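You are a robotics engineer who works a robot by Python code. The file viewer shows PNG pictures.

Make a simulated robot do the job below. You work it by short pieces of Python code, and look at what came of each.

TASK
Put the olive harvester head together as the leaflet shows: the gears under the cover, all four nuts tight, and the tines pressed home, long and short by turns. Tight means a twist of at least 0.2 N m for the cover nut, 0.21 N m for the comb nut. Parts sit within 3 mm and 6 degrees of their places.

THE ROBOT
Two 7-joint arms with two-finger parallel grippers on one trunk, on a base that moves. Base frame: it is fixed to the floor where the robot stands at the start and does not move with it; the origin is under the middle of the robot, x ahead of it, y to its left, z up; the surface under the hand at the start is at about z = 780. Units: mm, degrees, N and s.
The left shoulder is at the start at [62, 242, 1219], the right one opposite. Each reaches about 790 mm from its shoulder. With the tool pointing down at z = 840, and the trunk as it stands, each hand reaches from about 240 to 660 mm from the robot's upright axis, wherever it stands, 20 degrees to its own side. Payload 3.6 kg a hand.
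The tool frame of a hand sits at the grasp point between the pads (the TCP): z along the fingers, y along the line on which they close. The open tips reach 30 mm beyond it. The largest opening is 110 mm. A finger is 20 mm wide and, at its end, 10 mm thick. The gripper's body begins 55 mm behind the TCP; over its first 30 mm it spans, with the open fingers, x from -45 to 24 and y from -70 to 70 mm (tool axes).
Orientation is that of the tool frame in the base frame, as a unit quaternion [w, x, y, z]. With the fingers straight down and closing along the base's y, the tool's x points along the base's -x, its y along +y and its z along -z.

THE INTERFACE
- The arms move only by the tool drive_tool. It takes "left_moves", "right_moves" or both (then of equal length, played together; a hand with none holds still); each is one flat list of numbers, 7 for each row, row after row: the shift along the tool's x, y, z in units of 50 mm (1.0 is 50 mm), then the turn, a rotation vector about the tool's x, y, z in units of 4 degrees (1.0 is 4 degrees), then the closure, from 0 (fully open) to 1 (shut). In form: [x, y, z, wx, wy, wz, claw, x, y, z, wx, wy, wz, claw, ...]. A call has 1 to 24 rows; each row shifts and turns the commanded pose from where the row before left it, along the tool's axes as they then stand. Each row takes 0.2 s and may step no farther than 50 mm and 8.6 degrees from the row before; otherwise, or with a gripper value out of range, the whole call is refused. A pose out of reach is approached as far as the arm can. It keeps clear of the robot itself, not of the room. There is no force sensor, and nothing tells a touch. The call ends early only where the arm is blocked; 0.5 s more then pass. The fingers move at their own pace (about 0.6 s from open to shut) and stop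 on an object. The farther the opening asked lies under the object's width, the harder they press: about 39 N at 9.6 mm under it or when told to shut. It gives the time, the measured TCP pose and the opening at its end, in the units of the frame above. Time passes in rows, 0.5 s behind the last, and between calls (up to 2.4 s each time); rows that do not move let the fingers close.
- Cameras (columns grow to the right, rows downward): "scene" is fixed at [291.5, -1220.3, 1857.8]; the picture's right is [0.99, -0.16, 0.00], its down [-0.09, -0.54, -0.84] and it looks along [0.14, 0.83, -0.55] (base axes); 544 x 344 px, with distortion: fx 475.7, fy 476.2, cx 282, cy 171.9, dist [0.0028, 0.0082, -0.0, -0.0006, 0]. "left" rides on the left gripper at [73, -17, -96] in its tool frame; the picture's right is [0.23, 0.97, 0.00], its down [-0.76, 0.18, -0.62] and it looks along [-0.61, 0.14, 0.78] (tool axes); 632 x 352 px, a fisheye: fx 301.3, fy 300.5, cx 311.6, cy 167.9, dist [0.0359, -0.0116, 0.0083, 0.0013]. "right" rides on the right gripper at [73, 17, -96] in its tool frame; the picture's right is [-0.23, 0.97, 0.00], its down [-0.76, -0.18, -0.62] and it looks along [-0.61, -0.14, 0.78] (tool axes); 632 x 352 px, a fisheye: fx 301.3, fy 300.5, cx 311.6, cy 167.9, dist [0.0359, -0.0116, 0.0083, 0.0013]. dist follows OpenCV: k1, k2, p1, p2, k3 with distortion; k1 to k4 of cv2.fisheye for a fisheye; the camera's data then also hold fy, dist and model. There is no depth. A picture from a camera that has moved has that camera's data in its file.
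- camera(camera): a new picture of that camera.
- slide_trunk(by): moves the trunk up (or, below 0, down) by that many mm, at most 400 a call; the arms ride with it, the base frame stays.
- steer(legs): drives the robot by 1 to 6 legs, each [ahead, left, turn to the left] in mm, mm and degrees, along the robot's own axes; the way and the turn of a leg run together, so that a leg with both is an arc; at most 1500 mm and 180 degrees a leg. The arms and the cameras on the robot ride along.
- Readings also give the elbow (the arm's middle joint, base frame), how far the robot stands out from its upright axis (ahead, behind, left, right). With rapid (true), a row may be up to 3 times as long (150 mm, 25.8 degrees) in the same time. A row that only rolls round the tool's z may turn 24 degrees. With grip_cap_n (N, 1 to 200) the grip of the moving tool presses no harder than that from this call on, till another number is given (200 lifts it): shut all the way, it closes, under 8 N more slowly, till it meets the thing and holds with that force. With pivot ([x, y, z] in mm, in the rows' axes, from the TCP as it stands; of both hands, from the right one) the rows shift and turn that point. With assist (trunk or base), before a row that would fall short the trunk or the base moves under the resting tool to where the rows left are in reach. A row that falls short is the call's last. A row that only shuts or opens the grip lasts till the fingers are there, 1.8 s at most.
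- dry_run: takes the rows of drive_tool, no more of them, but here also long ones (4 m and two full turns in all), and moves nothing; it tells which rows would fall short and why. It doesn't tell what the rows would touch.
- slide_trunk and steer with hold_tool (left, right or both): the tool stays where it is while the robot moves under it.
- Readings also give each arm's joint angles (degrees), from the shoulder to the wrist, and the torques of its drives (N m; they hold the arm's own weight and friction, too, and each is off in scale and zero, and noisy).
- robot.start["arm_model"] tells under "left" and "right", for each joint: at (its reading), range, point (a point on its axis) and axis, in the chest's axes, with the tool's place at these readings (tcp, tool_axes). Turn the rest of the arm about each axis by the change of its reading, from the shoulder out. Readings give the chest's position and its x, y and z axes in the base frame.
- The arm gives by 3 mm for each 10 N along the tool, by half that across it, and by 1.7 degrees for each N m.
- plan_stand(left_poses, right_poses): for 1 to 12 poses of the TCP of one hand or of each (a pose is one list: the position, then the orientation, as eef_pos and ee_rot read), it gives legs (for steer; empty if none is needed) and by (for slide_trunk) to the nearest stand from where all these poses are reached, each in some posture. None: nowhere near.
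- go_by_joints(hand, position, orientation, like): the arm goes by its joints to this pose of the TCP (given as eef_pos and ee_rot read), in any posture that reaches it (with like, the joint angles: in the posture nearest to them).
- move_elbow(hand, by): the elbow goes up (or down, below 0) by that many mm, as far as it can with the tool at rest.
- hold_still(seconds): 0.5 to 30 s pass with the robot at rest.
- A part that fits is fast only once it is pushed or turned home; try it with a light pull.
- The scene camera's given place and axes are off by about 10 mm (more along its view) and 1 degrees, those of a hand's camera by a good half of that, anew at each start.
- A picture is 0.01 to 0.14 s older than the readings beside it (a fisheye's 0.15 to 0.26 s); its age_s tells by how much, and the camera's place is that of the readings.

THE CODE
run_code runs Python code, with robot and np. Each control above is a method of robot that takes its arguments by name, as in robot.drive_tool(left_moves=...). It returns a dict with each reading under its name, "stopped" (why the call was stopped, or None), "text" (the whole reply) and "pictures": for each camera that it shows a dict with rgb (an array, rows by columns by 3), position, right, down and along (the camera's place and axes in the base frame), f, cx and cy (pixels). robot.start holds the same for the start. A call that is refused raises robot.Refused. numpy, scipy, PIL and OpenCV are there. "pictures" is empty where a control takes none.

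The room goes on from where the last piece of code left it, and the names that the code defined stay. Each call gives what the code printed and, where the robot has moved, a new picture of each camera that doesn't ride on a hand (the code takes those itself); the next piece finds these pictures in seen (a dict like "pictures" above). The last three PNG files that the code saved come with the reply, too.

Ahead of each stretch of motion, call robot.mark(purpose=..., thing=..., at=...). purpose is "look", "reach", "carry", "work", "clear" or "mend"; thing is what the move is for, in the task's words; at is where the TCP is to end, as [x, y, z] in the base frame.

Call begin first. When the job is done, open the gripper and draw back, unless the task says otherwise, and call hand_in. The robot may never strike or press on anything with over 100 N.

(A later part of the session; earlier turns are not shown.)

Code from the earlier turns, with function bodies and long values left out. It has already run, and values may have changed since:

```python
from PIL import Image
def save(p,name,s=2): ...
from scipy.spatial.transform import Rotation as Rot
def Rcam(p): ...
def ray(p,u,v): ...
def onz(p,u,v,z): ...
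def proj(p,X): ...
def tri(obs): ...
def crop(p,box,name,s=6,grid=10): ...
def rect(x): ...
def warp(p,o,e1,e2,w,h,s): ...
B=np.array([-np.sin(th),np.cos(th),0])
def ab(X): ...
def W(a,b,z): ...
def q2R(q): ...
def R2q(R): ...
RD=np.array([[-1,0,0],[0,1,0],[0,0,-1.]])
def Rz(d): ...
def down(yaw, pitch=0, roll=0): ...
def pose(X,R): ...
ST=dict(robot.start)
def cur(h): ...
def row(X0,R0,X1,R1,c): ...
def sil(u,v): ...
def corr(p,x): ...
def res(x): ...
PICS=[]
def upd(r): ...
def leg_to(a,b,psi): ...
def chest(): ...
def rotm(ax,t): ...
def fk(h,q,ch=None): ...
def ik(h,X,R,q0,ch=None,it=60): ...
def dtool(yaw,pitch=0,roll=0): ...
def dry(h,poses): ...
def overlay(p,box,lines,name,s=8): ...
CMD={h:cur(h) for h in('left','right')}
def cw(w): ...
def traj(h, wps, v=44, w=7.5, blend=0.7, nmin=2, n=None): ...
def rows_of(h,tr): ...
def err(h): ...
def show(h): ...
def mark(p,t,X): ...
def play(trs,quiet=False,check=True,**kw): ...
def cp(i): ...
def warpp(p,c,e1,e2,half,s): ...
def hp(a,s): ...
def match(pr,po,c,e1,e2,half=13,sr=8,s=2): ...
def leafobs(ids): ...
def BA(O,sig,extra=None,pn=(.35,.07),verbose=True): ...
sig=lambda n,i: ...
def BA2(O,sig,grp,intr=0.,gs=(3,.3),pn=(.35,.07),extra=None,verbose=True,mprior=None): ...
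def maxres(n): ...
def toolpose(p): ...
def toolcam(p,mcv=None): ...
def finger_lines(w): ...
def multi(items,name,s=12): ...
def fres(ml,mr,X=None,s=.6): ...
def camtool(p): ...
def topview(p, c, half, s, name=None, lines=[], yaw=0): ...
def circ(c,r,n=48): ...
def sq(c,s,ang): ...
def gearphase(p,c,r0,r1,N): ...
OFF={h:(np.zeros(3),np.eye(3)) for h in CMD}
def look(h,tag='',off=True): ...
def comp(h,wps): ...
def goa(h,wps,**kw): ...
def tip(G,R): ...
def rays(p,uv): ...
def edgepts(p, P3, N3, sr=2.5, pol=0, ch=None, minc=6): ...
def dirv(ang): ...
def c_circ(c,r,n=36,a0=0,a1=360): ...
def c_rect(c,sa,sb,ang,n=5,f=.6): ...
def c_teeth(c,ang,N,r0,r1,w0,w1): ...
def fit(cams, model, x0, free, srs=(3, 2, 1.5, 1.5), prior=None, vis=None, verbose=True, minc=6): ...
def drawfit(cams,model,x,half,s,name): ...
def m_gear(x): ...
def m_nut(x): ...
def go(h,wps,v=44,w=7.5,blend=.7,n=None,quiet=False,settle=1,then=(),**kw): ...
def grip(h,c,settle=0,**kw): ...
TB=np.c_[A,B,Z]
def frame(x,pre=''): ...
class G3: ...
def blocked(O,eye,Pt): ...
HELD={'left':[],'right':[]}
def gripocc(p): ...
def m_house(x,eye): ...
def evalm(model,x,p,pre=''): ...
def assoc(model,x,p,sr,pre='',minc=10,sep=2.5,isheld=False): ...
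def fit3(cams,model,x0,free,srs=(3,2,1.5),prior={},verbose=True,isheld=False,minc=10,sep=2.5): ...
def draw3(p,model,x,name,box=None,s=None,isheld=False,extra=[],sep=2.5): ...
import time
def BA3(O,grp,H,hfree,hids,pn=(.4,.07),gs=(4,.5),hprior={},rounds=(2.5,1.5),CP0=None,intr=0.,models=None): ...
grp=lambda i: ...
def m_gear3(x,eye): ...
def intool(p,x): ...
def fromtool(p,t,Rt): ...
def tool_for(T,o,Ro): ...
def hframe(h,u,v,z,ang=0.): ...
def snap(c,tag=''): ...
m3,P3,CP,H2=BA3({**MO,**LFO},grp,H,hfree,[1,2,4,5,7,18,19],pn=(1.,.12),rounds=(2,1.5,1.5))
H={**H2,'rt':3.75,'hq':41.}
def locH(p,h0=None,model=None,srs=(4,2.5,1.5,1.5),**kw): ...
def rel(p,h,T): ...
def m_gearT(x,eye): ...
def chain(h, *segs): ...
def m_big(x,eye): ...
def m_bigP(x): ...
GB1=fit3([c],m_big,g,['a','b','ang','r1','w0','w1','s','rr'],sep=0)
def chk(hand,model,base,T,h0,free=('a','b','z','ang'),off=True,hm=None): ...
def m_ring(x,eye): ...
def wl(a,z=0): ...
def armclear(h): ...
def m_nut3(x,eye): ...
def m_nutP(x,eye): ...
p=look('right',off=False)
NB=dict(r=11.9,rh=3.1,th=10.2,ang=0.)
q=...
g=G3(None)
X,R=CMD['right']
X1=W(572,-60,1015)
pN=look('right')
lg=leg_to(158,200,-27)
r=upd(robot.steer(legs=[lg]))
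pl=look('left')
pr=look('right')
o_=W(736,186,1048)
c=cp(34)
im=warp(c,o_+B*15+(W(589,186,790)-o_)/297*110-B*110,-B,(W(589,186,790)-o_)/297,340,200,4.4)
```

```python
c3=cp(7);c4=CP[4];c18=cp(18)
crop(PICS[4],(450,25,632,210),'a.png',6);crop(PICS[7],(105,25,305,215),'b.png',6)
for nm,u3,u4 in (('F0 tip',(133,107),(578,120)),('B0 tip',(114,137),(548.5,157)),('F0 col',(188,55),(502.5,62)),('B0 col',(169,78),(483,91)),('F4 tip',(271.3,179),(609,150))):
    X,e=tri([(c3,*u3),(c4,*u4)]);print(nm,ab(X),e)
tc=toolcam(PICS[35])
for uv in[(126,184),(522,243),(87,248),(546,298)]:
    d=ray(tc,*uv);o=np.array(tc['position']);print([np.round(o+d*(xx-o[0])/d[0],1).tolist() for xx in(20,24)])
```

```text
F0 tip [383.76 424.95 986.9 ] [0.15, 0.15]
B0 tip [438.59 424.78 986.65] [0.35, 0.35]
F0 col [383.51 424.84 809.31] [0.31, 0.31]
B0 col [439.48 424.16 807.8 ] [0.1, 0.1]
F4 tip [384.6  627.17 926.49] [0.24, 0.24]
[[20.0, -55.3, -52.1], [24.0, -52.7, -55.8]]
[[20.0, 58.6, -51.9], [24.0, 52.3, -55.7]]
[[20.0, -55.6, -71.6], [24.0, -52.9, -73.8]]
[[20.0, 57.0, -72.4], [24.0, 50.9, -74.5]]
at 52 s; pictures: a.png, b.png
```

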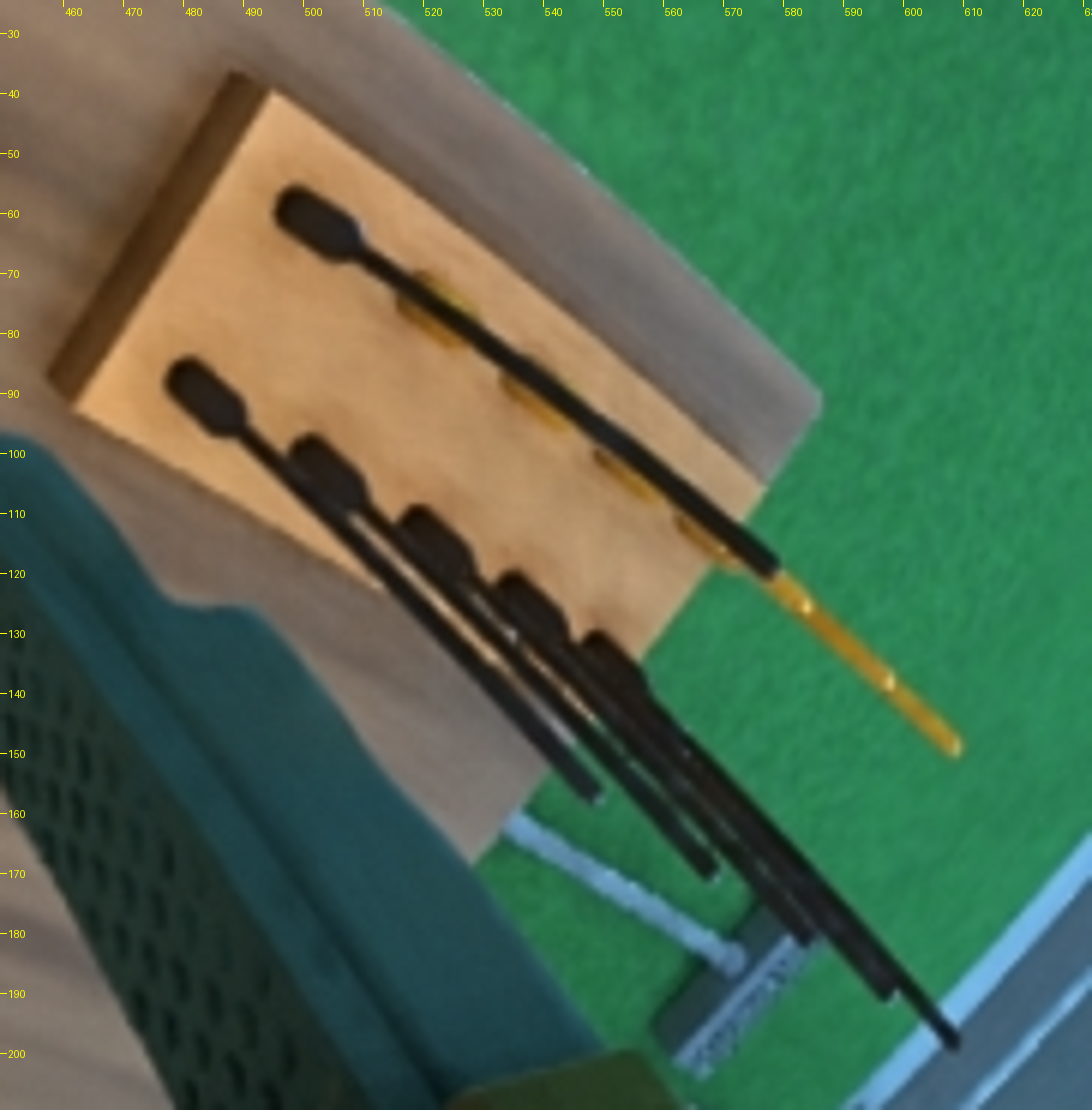

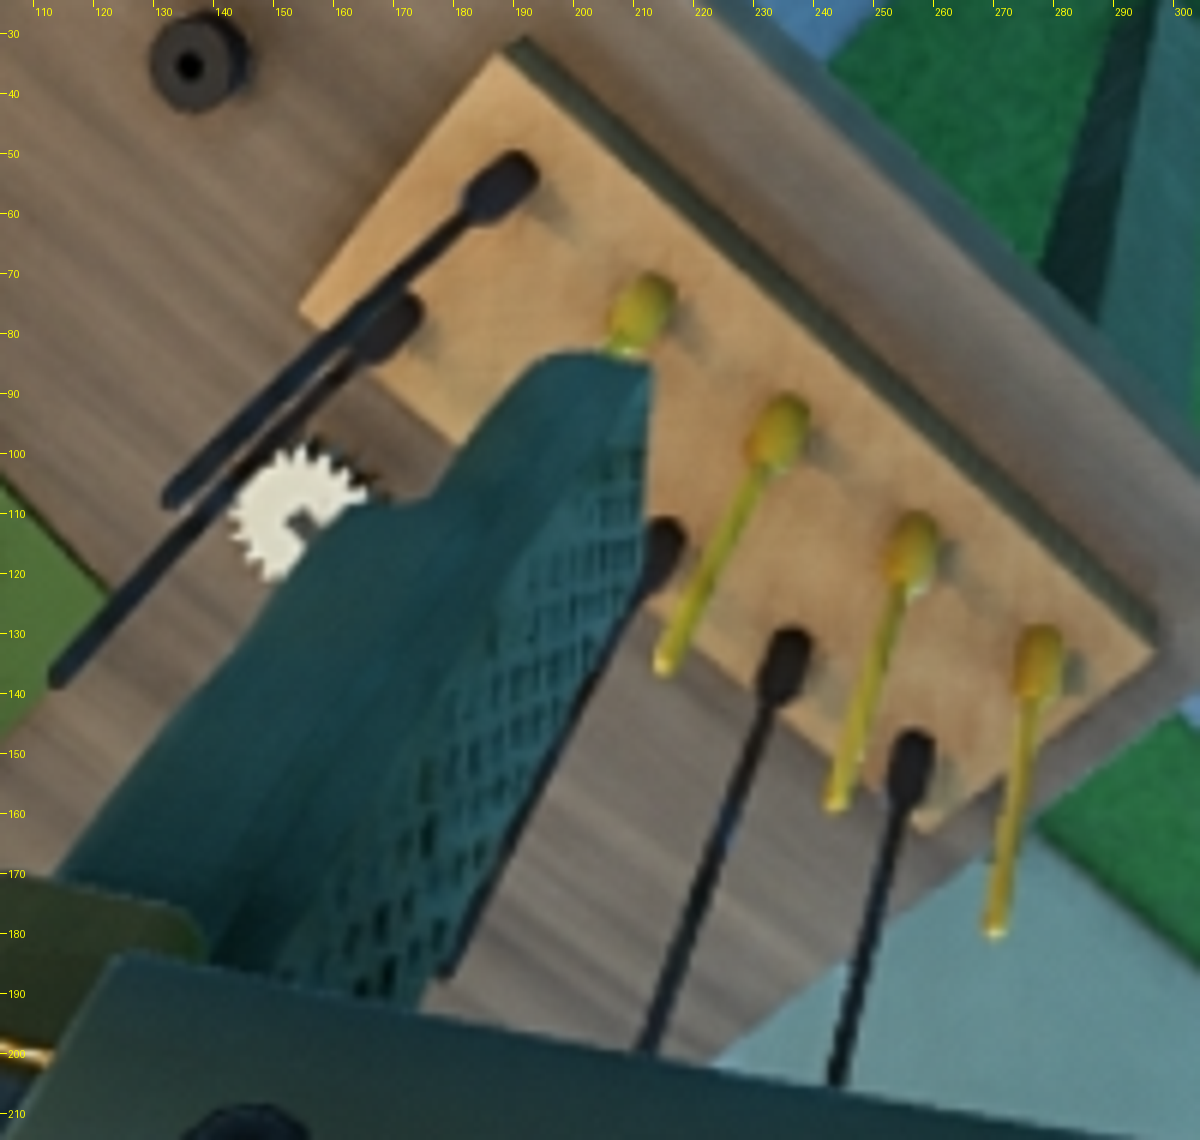

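```python
X1=W(532,437,842)
mark('reach','white gear',X1)
goa('left',[(W(590,437,960),dtool(-70),cw(72)),(X1,dtool(-82),cw(68),34)],v=44,settle=2)
p=look('left');c=cp(p)
g=fit([c],m_bigP,{**GB1,'a':527,'b':437.3,'z':788.5,'ang':-10},['a','b','ang'],srs=(7,5,4,3,2))
GB2=fit3([c],m_big,g,['a','b','ang','r1','w0','w1','s','rr'],sep=0)
draw3(c,m_big,GB2,'a.png',sep=0);save(p,'l.png')
```

```text
left t 55.0 ab [531.05 435.82 841.8 ] yaw -81.7 err [-1.81 -0.9   0.51] [0.05 0.05 0.13] w 67.9 
   q [42.8, 93.1, -85.5, 135.2, 69.8, -64.9, 17.2] tq [3.29, 8.92, 3.64, 2.21, 0.06, -0.18, -0.16] elb [ 475.24  659.39 1213.5 ] chest z 1220.2
   roll room [[190.0, -150.0]]
pic 37 left act [530.96 436.58 842.59] off [-1.9  -0.13  1.31] [-0.07  0.04  0.12] rd-cam [ 0.08 -0.76 -0.79]
{'a': 526.36, 'b': 436.55, 'ang': -10.02} n 120 mad px 0.07
a=526.37(0.02) b=436.55(0.02) ang=-10.02(0.05) r1=27.57(0.05) w0=2.28(0.08) w1=1.06(0.08) s=10.50(0.08) rr=22.35(0.05) n 144 mad 0.07
at 55 s; pictures: scene, a.png, l.png
```

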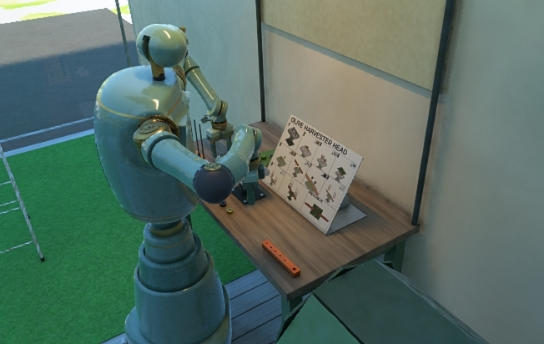

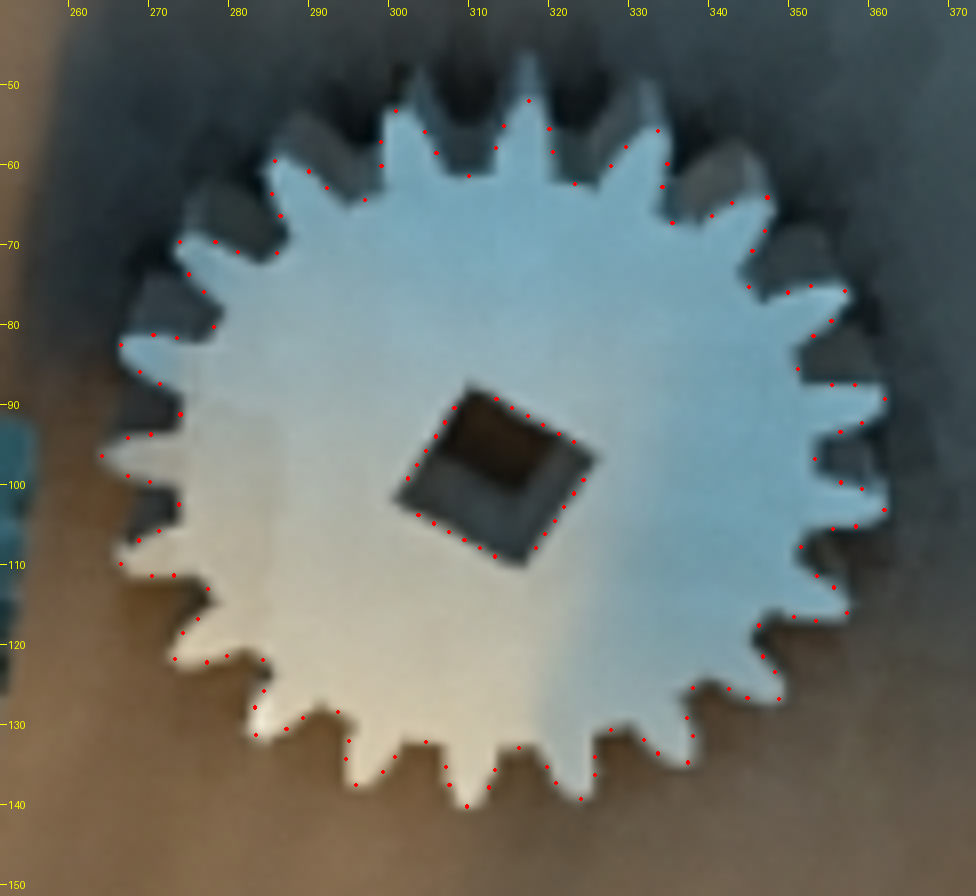

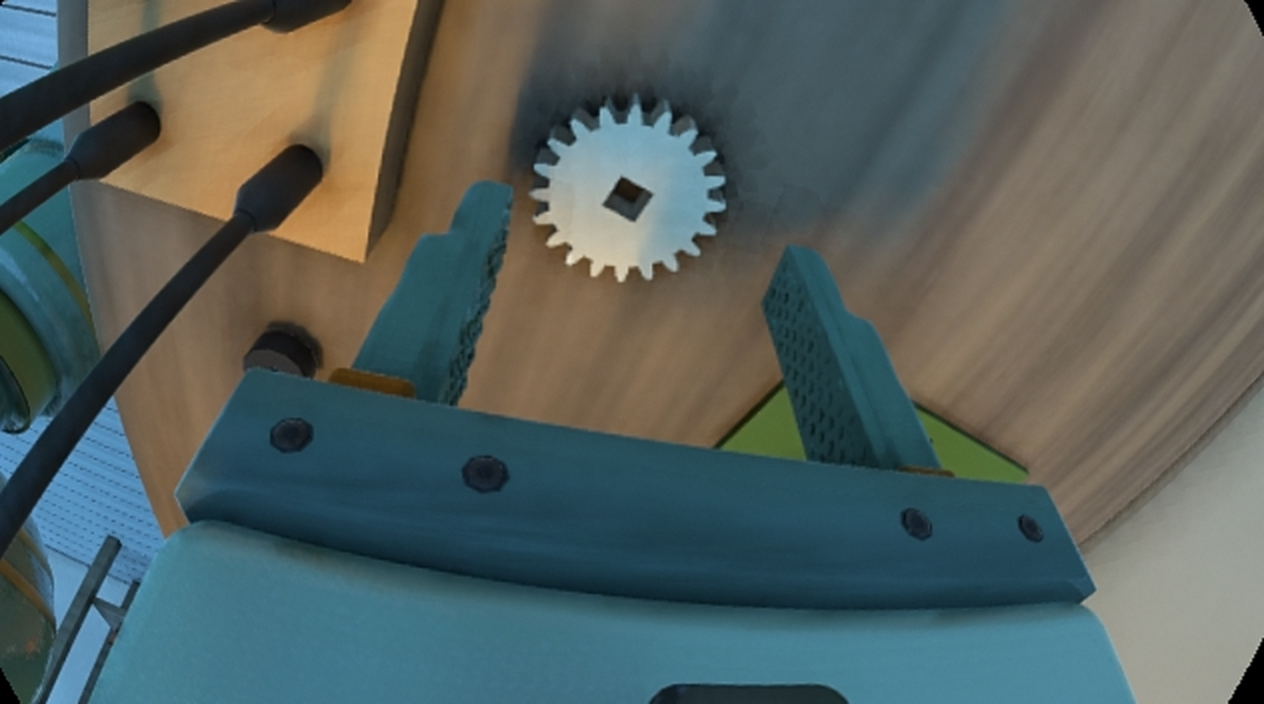

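```python
Rg=dtool(GB2['ang']-72);Gc=W(GB2['a'],GB2['b'],788.7);X1=Gc-Rg@np.array([0,0,21.])
mark('reach','white gear',X1)
play({'left':chain('left',('m',comp('left',[(X1+W(1,0,16),Rg),(X1,Rg,cw(62))]),dict(v=15,blend=.4)),('s',1),('g',1.))})
p=look('left',off=False);c=cp(p)
q=fit3([c],m_big,{**GB2,'rx':0,'ry':0},['a','b','z','ang'],sep=0,isheld=True,srs=(5,3,2,1.5));TG=intool(c,q);print(TG[0])
draw3(c,m_big,q,'a.png',sep=0)
```

```text
left t 57.2 ab [527.2  437.02 810.9 ] yaw -82.0 err [-1.07  0.34  2.51] [-0.16 -0.03  0.16] w 52.9 
   q [40.1, 89.0, -87.5, 131.2, 63.7, -62.1, 18.8] tq [2.71, 9.28, 3.03, 2.52, -0.04, -0.1, -0.12] elb [ 481.99  652.03 1189.9 ] chest z 1220.2
   roll room [[190.0, -150.0]]
pic 38 left act [528.51 436.71 810.93] off [0.24 0.02 2.53] [ 0.03 -0.07 -0.01] rd-cam [-1.31  0.32 -0.03]
a=523.84(0.12) b=439.12(0.22) z=793.13(0.44) ang=-11.18(0.27) n 31 mad 0.30
[ 3.   -4.33 17.8 ]
at 57 s; pictures: scene, a.png
```

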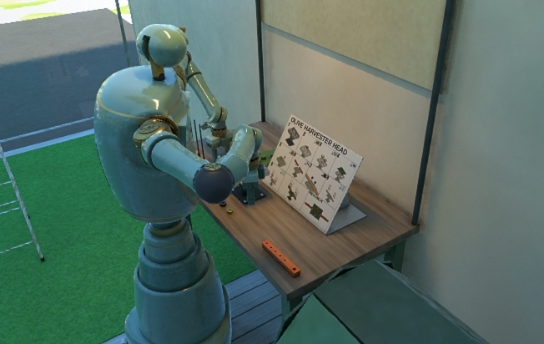

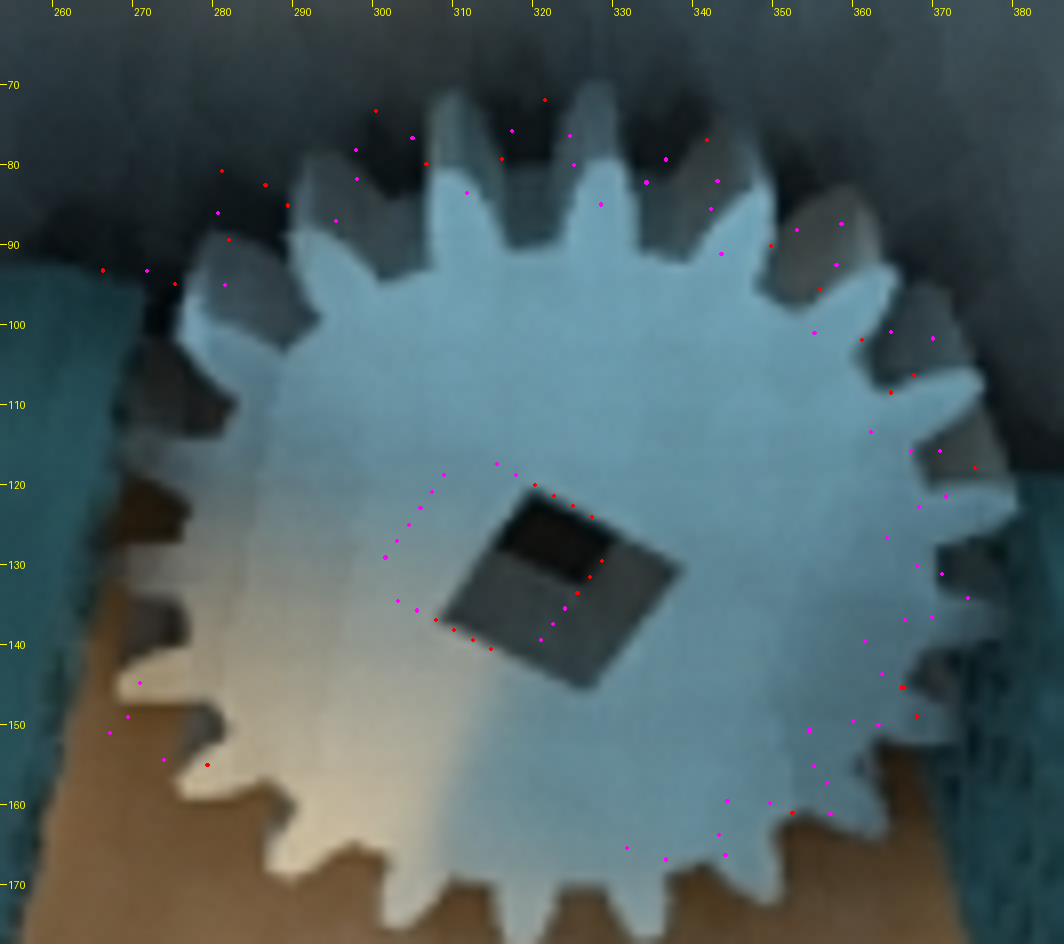

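```python
def fitheld(p,model,base,T,free=('a','b','z','ang'),tries=((0,0,0),(1.5,0,0),(-1.5,0,0),(0,1.2,0),(0,-1.2,0),(3,0,0),(-3,0,0)),**kw):
    c=cp(p);best=None
    for d in tries:
        q=fit3([c],model,{**base,**fromtool(c,T[0]+d,T[1])},list(free),sep=0,isheld=True,srs=(3,2,1.5),verbose=False,**kw)
        ok,e,n,vis,uv=assoc(model,q,c,1.5,isheld=True,sep=0);sc=(np.abs(((uv[ok]-e)*n).sum(1))<.4).sum()
        if best is None or sc>best[0]:best=(sc,vis.sum(),q)
        if sc>.8*vis.sum():break
    T2=intool(c,best[2]);print('held: inliers',best[0],'of',best[1],'in tool',T2[0],'turn vs before',np.degrees(Rot.from_matrix(T2[1]@T[1].T).as_rotvec()));return best[2],T2
TG=(np.array([0,0,21.5]),Rg.T@TB@Rz(GB2['ang']))
q,TG=fitheld(p,m_big,GB2,TG)
g=G3(None);g.cyl(TG[0][:2],27.5,TG[0][2],TG[0][2]+12,1.5);HELD['left']=g.O
X1,R1=tool_for(TG,*hframe(H,0,40,57+12+7,0))
OFF['left']=(W(-.8,0,1.9),np.eye(3))
mark('carry','white gear',X1)
X,R=CMD['left']
goa('left',[(X+W(12,-8,45),R),(W(585,320,950),dtool(-78)),(W(525,215,1000),R1),(X1,R1,None,18)],v=46,settle=2,blend=.55)
p=look('left');c=cp(p)
h=locH(p,srs=(6,4,2.5,1.5,1.5));q,TG=fitheld(p,m_big,GB2,TG);rel(p,h,TG)
draw3(c,m_house,h,'a.png',sep=2)
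```

```text
held: inliers 97 of 99 in tool [-0.72  0.64 21.71] turn vs before [ 0.    0.   -0.03]
left t 59.9 ab [486.01 189.19 987.3 ] yaw -72.3 err [-3.77  0.4   1.19] [ 0.07 -0.25 -0.1 ] w 52.9 
   q [83.2, 42.7, -86.0, 140.9, 118.3, -116.2, 90.9] tq [9.67, 0.46, 5.72, 1.04, -0.06, -0.07, -0.22] elb [ 626.64  443.03 1160.3 ] chest z 1219.4
   roll room [[290.0, -90.0]]
pic 39 left act [488.15 190.42 987.71] off [-1.63  1.63  1.6 ] [ 0.12 -0.23 -0.18] rd-cam [-2.14 -1.23 -0.41]
a=488.59(0.05) b=147.60(0.10) z=892.28(0.23) ang=-0.39(0.07) rx=-0.34(0.27) ry=0.02(0.15) n 92 mad 0.15
held: inliers 86 of 100 in tool [-1.11  0.73 22.21] turn vs before [-0.   -0.    0.01]
part in housing [ 0.37 41.6  73.46] ang 0.03 tilt [-0.25 -0.46]
at 60 s; pictures: scene, a.png
```

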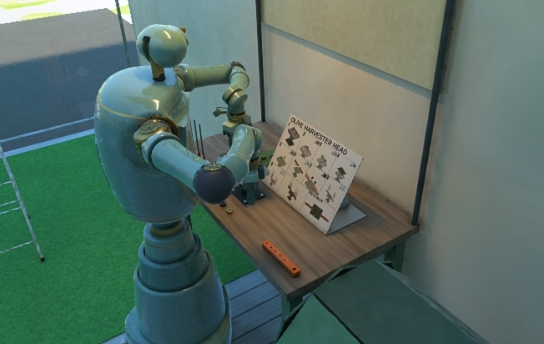

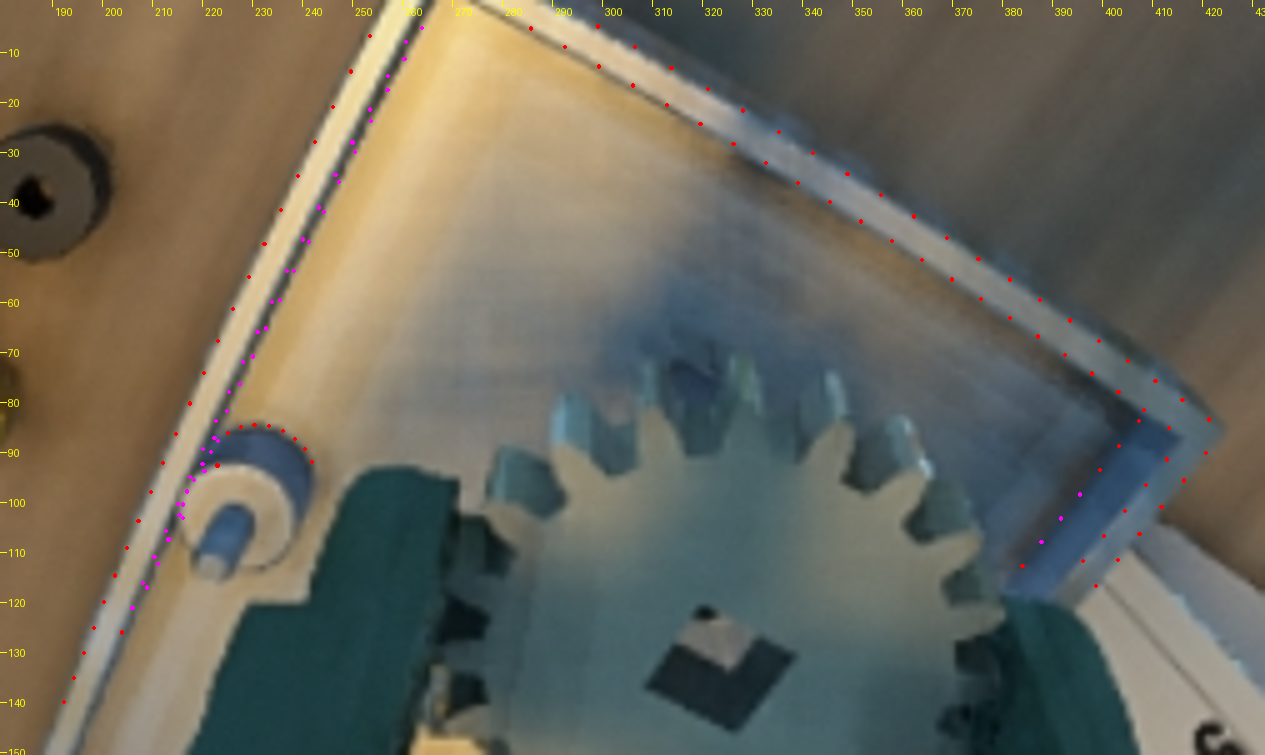

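```python
def gripocc(p):
    g=G3(None);w=p['w']/2
    for s in(1,-1): g.box((0,s*(w+4.5)),9.5,4.5,8,30,1.2);g.box((0,s*(w+7.5)),10,7.5,-60,8,1.2)
    g.box((0,0),22,58,-100,-51,1.5)
    return g.O+p.get('held',[])
w_=p['w']/2;ln=[]
for s in(1,-1): ln+=[([[10,s*w_,30],[10,s*(w_+9),30],[10,s*(w_+9),8],[10,s*(w_+15),8],[10,s*(w_+15),-50]],'yellow'),([[-10,s*(w_+9),30],[-10,s*(w_+9),8],[-10,s*(w_+15),8]],'red')]
overlay(toolcam(p),(180,60,460,260),ln,'b.png',5)
TG=(np.array([-.9,.68,21.9]),TG[1])
h=locH(p,h);rel(p,h,TG)
X1,R1=tool_for(TG,*hframe(h,0,40,72,0));X2,R2=tool_for(TG,*hframe(h,0,40,56.8,0))
R1=R2=dtool(np.degrees(np.arctan2(-R1[1,0],-R1[0,0]))-24.5)
mark('work','white gear',X2)
goa('left',[(X1,R1,None,2.5),(X2,R2)],v=7,blend=0,settle=1)
p,c,h,q=chk('left',m_big,GB2,TG,h)
def shaft_in(p,c,q,uv=None,r=2.95):
    o,Ro=frame(q)
    for dz in(-1,0.,1.,2.):
        s0=ab(o) if uv is None else ab(onz(c,*uv,o[2]-dz));rg=fit3([c],m_ring,dict(a=s0[0],b=s0[1],z=o[2]-dz,r=r),['a','b','r'],sep=0,isheld=True,verbose=False,srs=(3,2,1.5))
        print(dz,'shaft - part %.2f %.2f r %.2f'%(rg['a']-q['a'],rg['b']-q['b'],rg['r']))
crop(p,(290,105,355,160),'a.png',14)
```

```text
a=488.55(0.04) b=147.66(0.07) z=892.29(0.13) ang=-0.33(0.05) rx=-0.04(0.10) ry=0.30(0.12) n 149 mad 0.17
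part in housing [-0.01 42.1  73.55] ang -0.03 tilt [-0.52 -0.17]
left t 61.2 ab [489.68 186.86 969.5 ] yaw -71.9 err [-0.22  0.12  0.14] [-0.11 -0.14  0.27] w 52.9 
   q [79.9, 42.8, -86.5, 139.8, 114.0, -115.2, 89.4] tq [10.04, 0.66, 5.44, 1.21, -0.04, -0.1, -0.14] elb [ 624.75  443.45 1146.7 ] chest z 1219.4
   roll room [[280.0, -90.0]]
pic 40 left act [490.51 186.81 970.2 ] off [0.61 0.07 0.84] [-0.19 -0.16  0.32] rd-cam [-0.83  0.05 -0.7 ]
a=489.59(0.04) b=145.89(0.08) z=890.45(0.11) ang=-0.30(0.05) rx=-0.16(0.13) ry=0.10(0.13) n 142 mad 0.21
part in housing [ 1.5  40.   57.97] ang 0.47 tilt [-0.03  0.15]
a=491.46(0.06) b=185.87(0.08) z=948.09(0.16) ang=0.13(0.06) n 130 mad 0.09
   in tool [-1.08  0.67 22.12] was [-0.9   0.68 21.9 ]
at 61 s; pictures: scene, b.png, a.png
```

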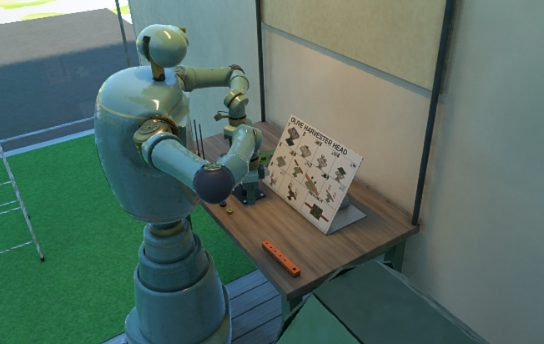

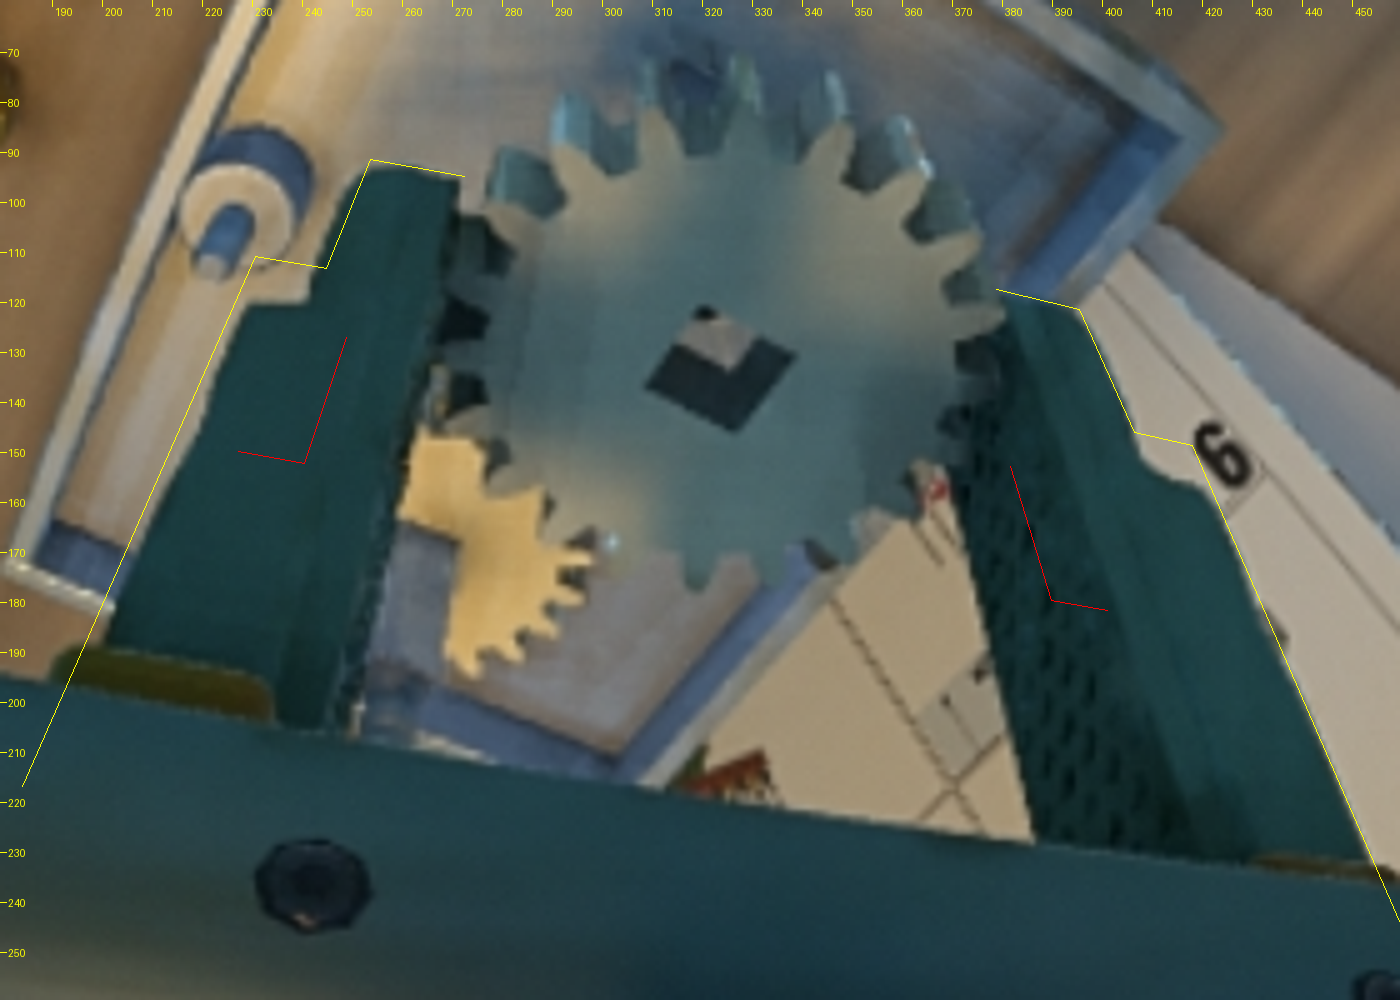

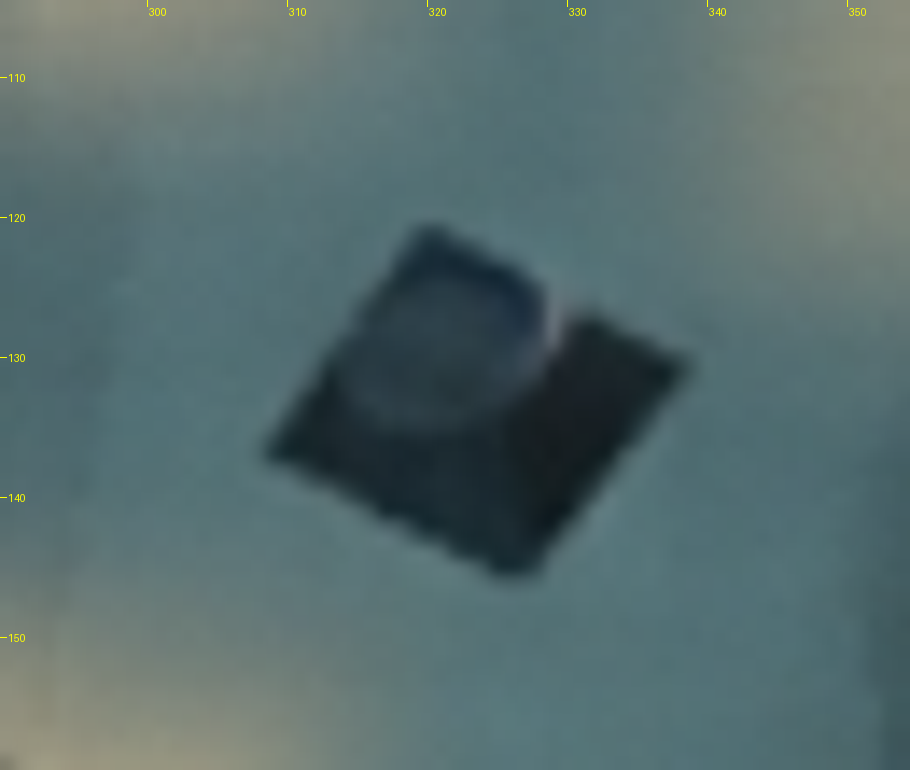

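```python
def gripocc(p):
    g=G3(None);w=p['w']/2
    for s in(1,-1): g.box((0,s*(w+4.5)),9.5,4.5,0,30,1.2);g.box((0,s*(w+7.3)),10,7.3,-60,0,1.2)
    g.box((0,0),22,58,-100,-51,1.5)
    return g.O+p.get('held',[])
o,Ro=frame(q)
for dz in(0,.5,1,1.5): print(dz,ab(onz(c,319.8,129.7,o[2]-dz)-o))
d=ab(onz(c,319.8,129.7,o[2]-.9)-o)[:2]*.6+np.array([-1.8,0])*.4;print(d)
X,R=CMD['left'];R=Rz(-.4)@R;X1=X+W(*d,-1.5);X2=X+W(*d,-9.7)
mark('work','white gear',X2)
go('left',[(X1,R,None,1.5),(X2,R)],v=4,blend=0,settle=1)
p,c,h,q=chk('left',m_big,GB2,TG,h,off=False)
crop(p,(245,55,405,200),'a.png',7)
```

```text
0 [-2.71  1.09  0.  ]
0.5 [-2.54  0.84 -0.5 ]
1 [-2.37  0.58 -1.  ]
1.5 [-2.2   0.33 -1.5 ]
[-2.16  0.38]
left t 62.7 ab [489.   187.06 958.9 ] yaw -72.4 err [ 1.26 -0.06 -0.76] [-0.21 -0.37  0.16] w 52.9 
   q [78.1, 42.6, -87.3, 139.7, 111.2, -114.9, 88.9] tq [8.91, -0.6, 4.16, 2.27, 0.72, 0.32, -0.16] elb [ 622.34  446.85 1138.6 ] chest z 1219.4
   roll room [[280.0, -90.0]]
pic 41 left act [486.23 187.95 960.51] off [-1.51  0.83  0.84] [-0.27 -0.32  0.22] rd-cam [ 2.77 -0.89 -1.61]
a=490.07(0.04) b=146.68(0.07) z=888.63(0.14) ang=-0.29(0.05) rx=0.03(0.12) ry=2.20(0.12) n 105 mad 0.18
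part in housing [-5.   40.48 49.81] ang -0.05 tilt [-2.29  0.43]
a=487.18(0.06) b=187.06(0.09) z=938.52(0.17) ang=-0.35(0.06) n 123 mad 0.11
   in tool [-0.98  0.65 21.99] was [-0.9   0.68 21.9 ]
at 63 s; pictures: scene, a.png
```

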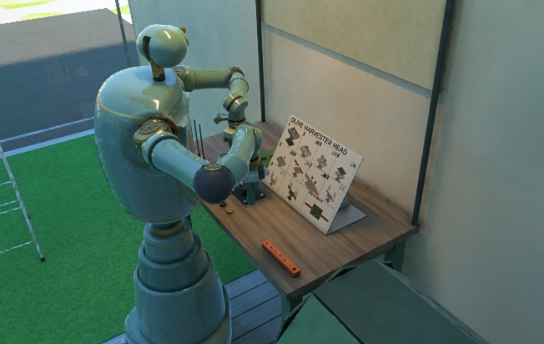

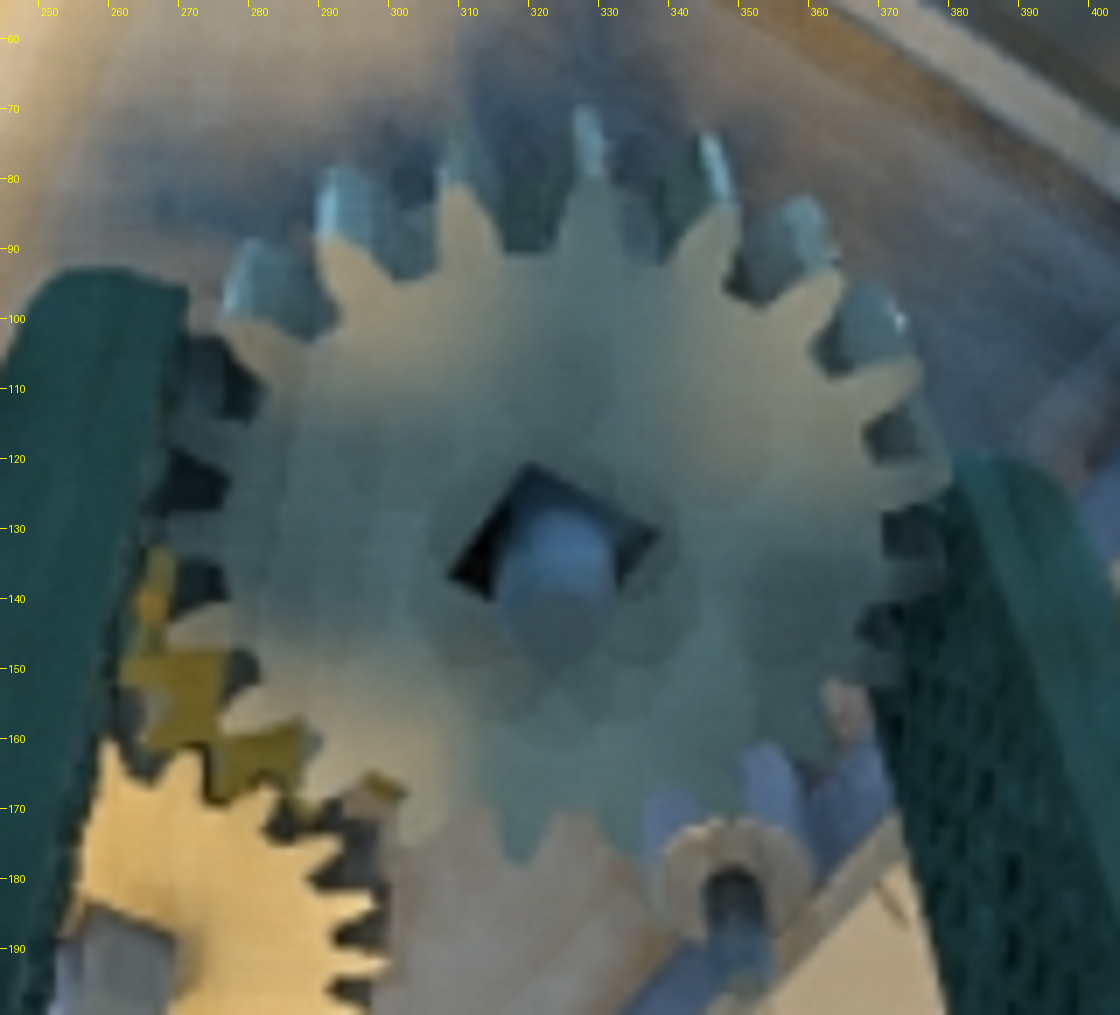

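```python
def score(model,x,c,**kw):
    ok,e,n,vis,uv=assoc(model,x,c,1.5,sep=2,**kw);return (np.abs(((uv[ok]-e)*n).sum(1))<.45).sum(),vis.sum()
def locH(p,h0=None,model=None,srs=None,**kw):
    c=cp(p);model=model or m_house;h0={**H,**{k:(h0 or H)[k] for k in('a','b','z','ang')},'rx':0.,'ry':0.};hm={**H,'rx':0.,'ry':0.}
    cand=[]
    for da in np.arange(-4,4.1,1.):
        for db in np.arange(-4,4.1,1.):
            for dz in(-1.5,1.5):
                x={**hm,'a':hm['a']+da,'b':hm['b']+db,'z':hm['z']+dz};cand.append((score(model,x,c)[0],x))
    cand.sort(key=lambda t:-t[0]);best=None
    for s_,x in cand[:4]:
        x=fit3([c],model,x,['a','b','z','ang'],srs=(2,1.5),sep=2,verbose=False)
        x=fit3([c],model,x,['a','b','z','ang','rx','ry'],srs=(1.5,),sep=2,prior={'rx':.05,'ry':.05},verbose=False);s=score(model,x,c)
        if best is None or s[0]>best[0][0]:best=(s,x)
    x=best[1];print('housing',' '.join(f'{k}={x[k]:.2f}' for k in('a','b','z','ang','rx','ry')),'inl',best[0]);return x
def force(h,t0,t1=None,dz=30,q=None):
    x,r,pts,axs=fk(h,q or ST[h+'_joint angles']);x=x+dz*r[:,2];J=np.cross(axs,x-pts)/1000
    d=np.array(t1 or ST[h+'_joint torques'])-t0;s=np.array([.7,.7,.6,.45,.08,.08,.06])
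    F=np.linalg.lstsq(J/s[:,None],d/s,rcond=None)[0];print('force on the world (a,b,z)',ab(F).round(1),'resid',(d-J@F).round(2));return ab(F)
force('left',[10.04,.66,5.44,1.21,-.04,-.1,-.14])
t0=time.time();h=locH(p);rel(p,h,TG);print(time.time()-t0)
draw3(c,m_house,h,'a.png',sep=2)
for i in(25,26,27,28):rel(PICS[i],locH(PICS[i]),(np.array([1.7,-.4,23.35]),TG[1]))
```

```text
force on the world (a,b,z) [-3.   1.7 -0.9] resid [ 0.08 -0.99 -0.3   0.21 -0.   -0.03 -0.02]
housing a=487.11 b=146.92 z=891.43 ang=-0.39 rx=-0.44 ry=-0.06 inl (np.int64(116), np.int64(272))
part in housing [-0.15 39.87 47.49] ang 0.06 tilt [-0.04 -0.04]
6.295836448669434
housing a=489.25 b=148.86 z=890.17 ang=-0.25 rx=0.17 ry=-0.00 inl (np.int64(208), np.int64(319))
part in housing [ -0.22 -38.65  72.03] ang 143.93 tilt [0.04 0.12]
housing a=487.51 b=149.05 z=888.55 ang=-0.25 rx=0.22 ry=-0.01 inl (np.int64(206), np.int64(333))
part in housing [  0.69 -41.3   58.43] ang 143.94 tilt [-0.22 -0.34]
housing a=489.06 b=149.26 z=890.88 ang=-0.26 rx=0.34 ry=-0.09 inl (np.int64(192), np.int64(346))
part in housing [ -0.12 -40.2   47.02] ang 143.94 tilt [-0.17 -0.33]
housing a=488.66 b=148.57 z=889.31 ang=-0.11 rx=0.42 ry=-0.01 inl (np.int64(163), np.int64(309))
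part in housing [ -0.1  -40.31  21.3 ] ang 144.25 tilt [-0.14 -0.36]
at 63 s; pictures: a.png
```

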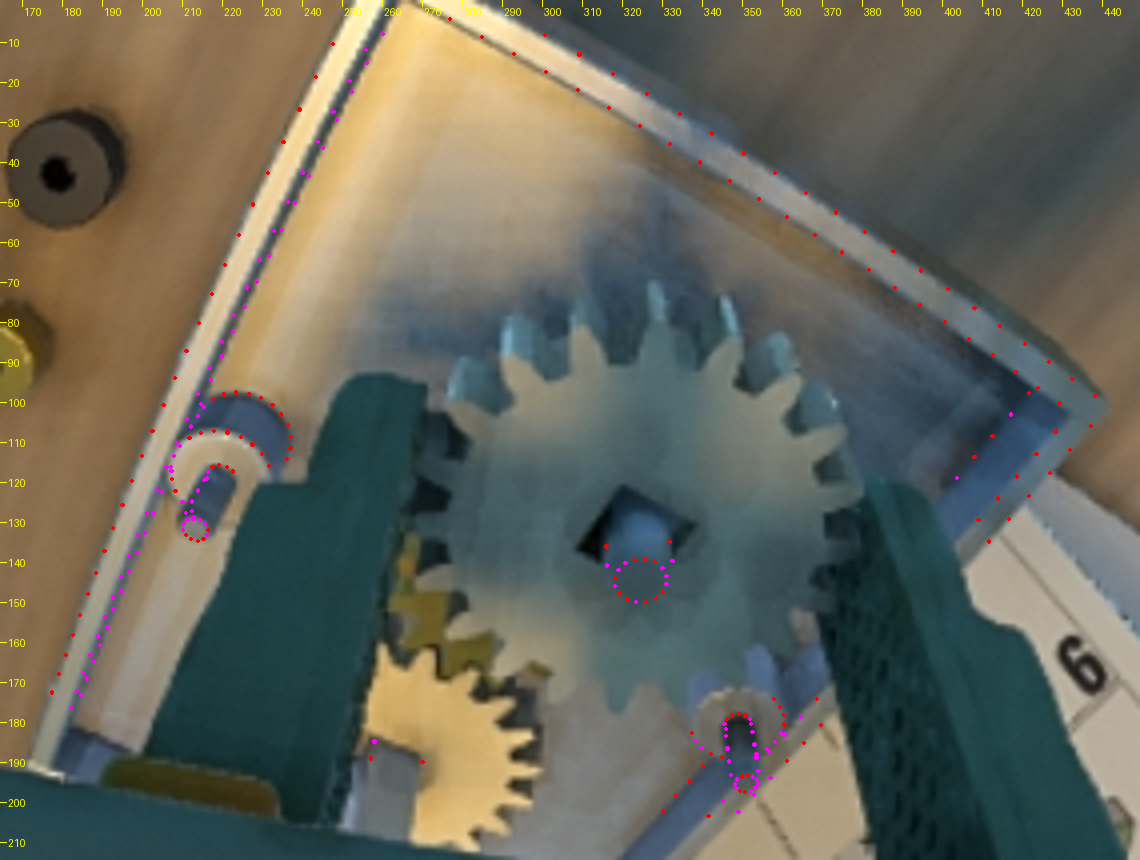

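```python
T0=[10.04,.66,5.44,1.21,-.04,-.1,-.14]
X,R=CMD['left'];X2=X+W(.5,-.2,-27.5)
mark('work','white gear',X2)
go('left',[(X+W(.5,-.2,-20),R,None,9),(X2,R)],v=4.5,blend=.3,settle=1)
force('left',T0)
p,c,h,q=chk('left',m_big,GB2,TG,h,off=False)
crop(p,(215,55,425,230),'a.png',6)
```

```text
left t 64.2 ab [489.03 188.58 931.9 ] yaw -72.4 err [ 0.8   1.66 -0.26] [-0.03 -0.06  0.16] w 52.9 
   q [72.2, 42.9, -87.3, 137.6, 105.1, -114.2, 85.9] tq [9.67, 1.6, 4.65, 2.11, 0.08, -0.34, -0.16] elb [ 613.69  448.6  1114.9 ] chest z 1221.1
   roll room [[280.0, -90.0]]
force on the world (a,b,z) [0.4 2.2 0.6] resid [-0.33  0.27 -0.48  0.87 -0.04 -0.   -0.02]
pic 42 left act [488.82 187.16 933.1 ] off [0.58 0.24 0.93] [-0.07 -0.05  0.26] rd-cam [ 0.22  1.42 -1.2 ]
housing a=489.58 b=146.46 z=891.65 ang=-0.09 rx=-0.23 ry=-0.17 inl (np.int64(122), np.int64(228))
part in housing [ 0.08 39.9  19.71] ang -0.20 tilt [ 0.35 -0.03]
a=489.69(0.07) b=186.36(0.10) z=911.14(0.19) ang=-0.30(0.07) n 94 mad 0.15
   in tool [-0.97  0.67 21.96] was [-0.9   0.68 21.9 ]
at 64 s; pictures: scene, a.png
```

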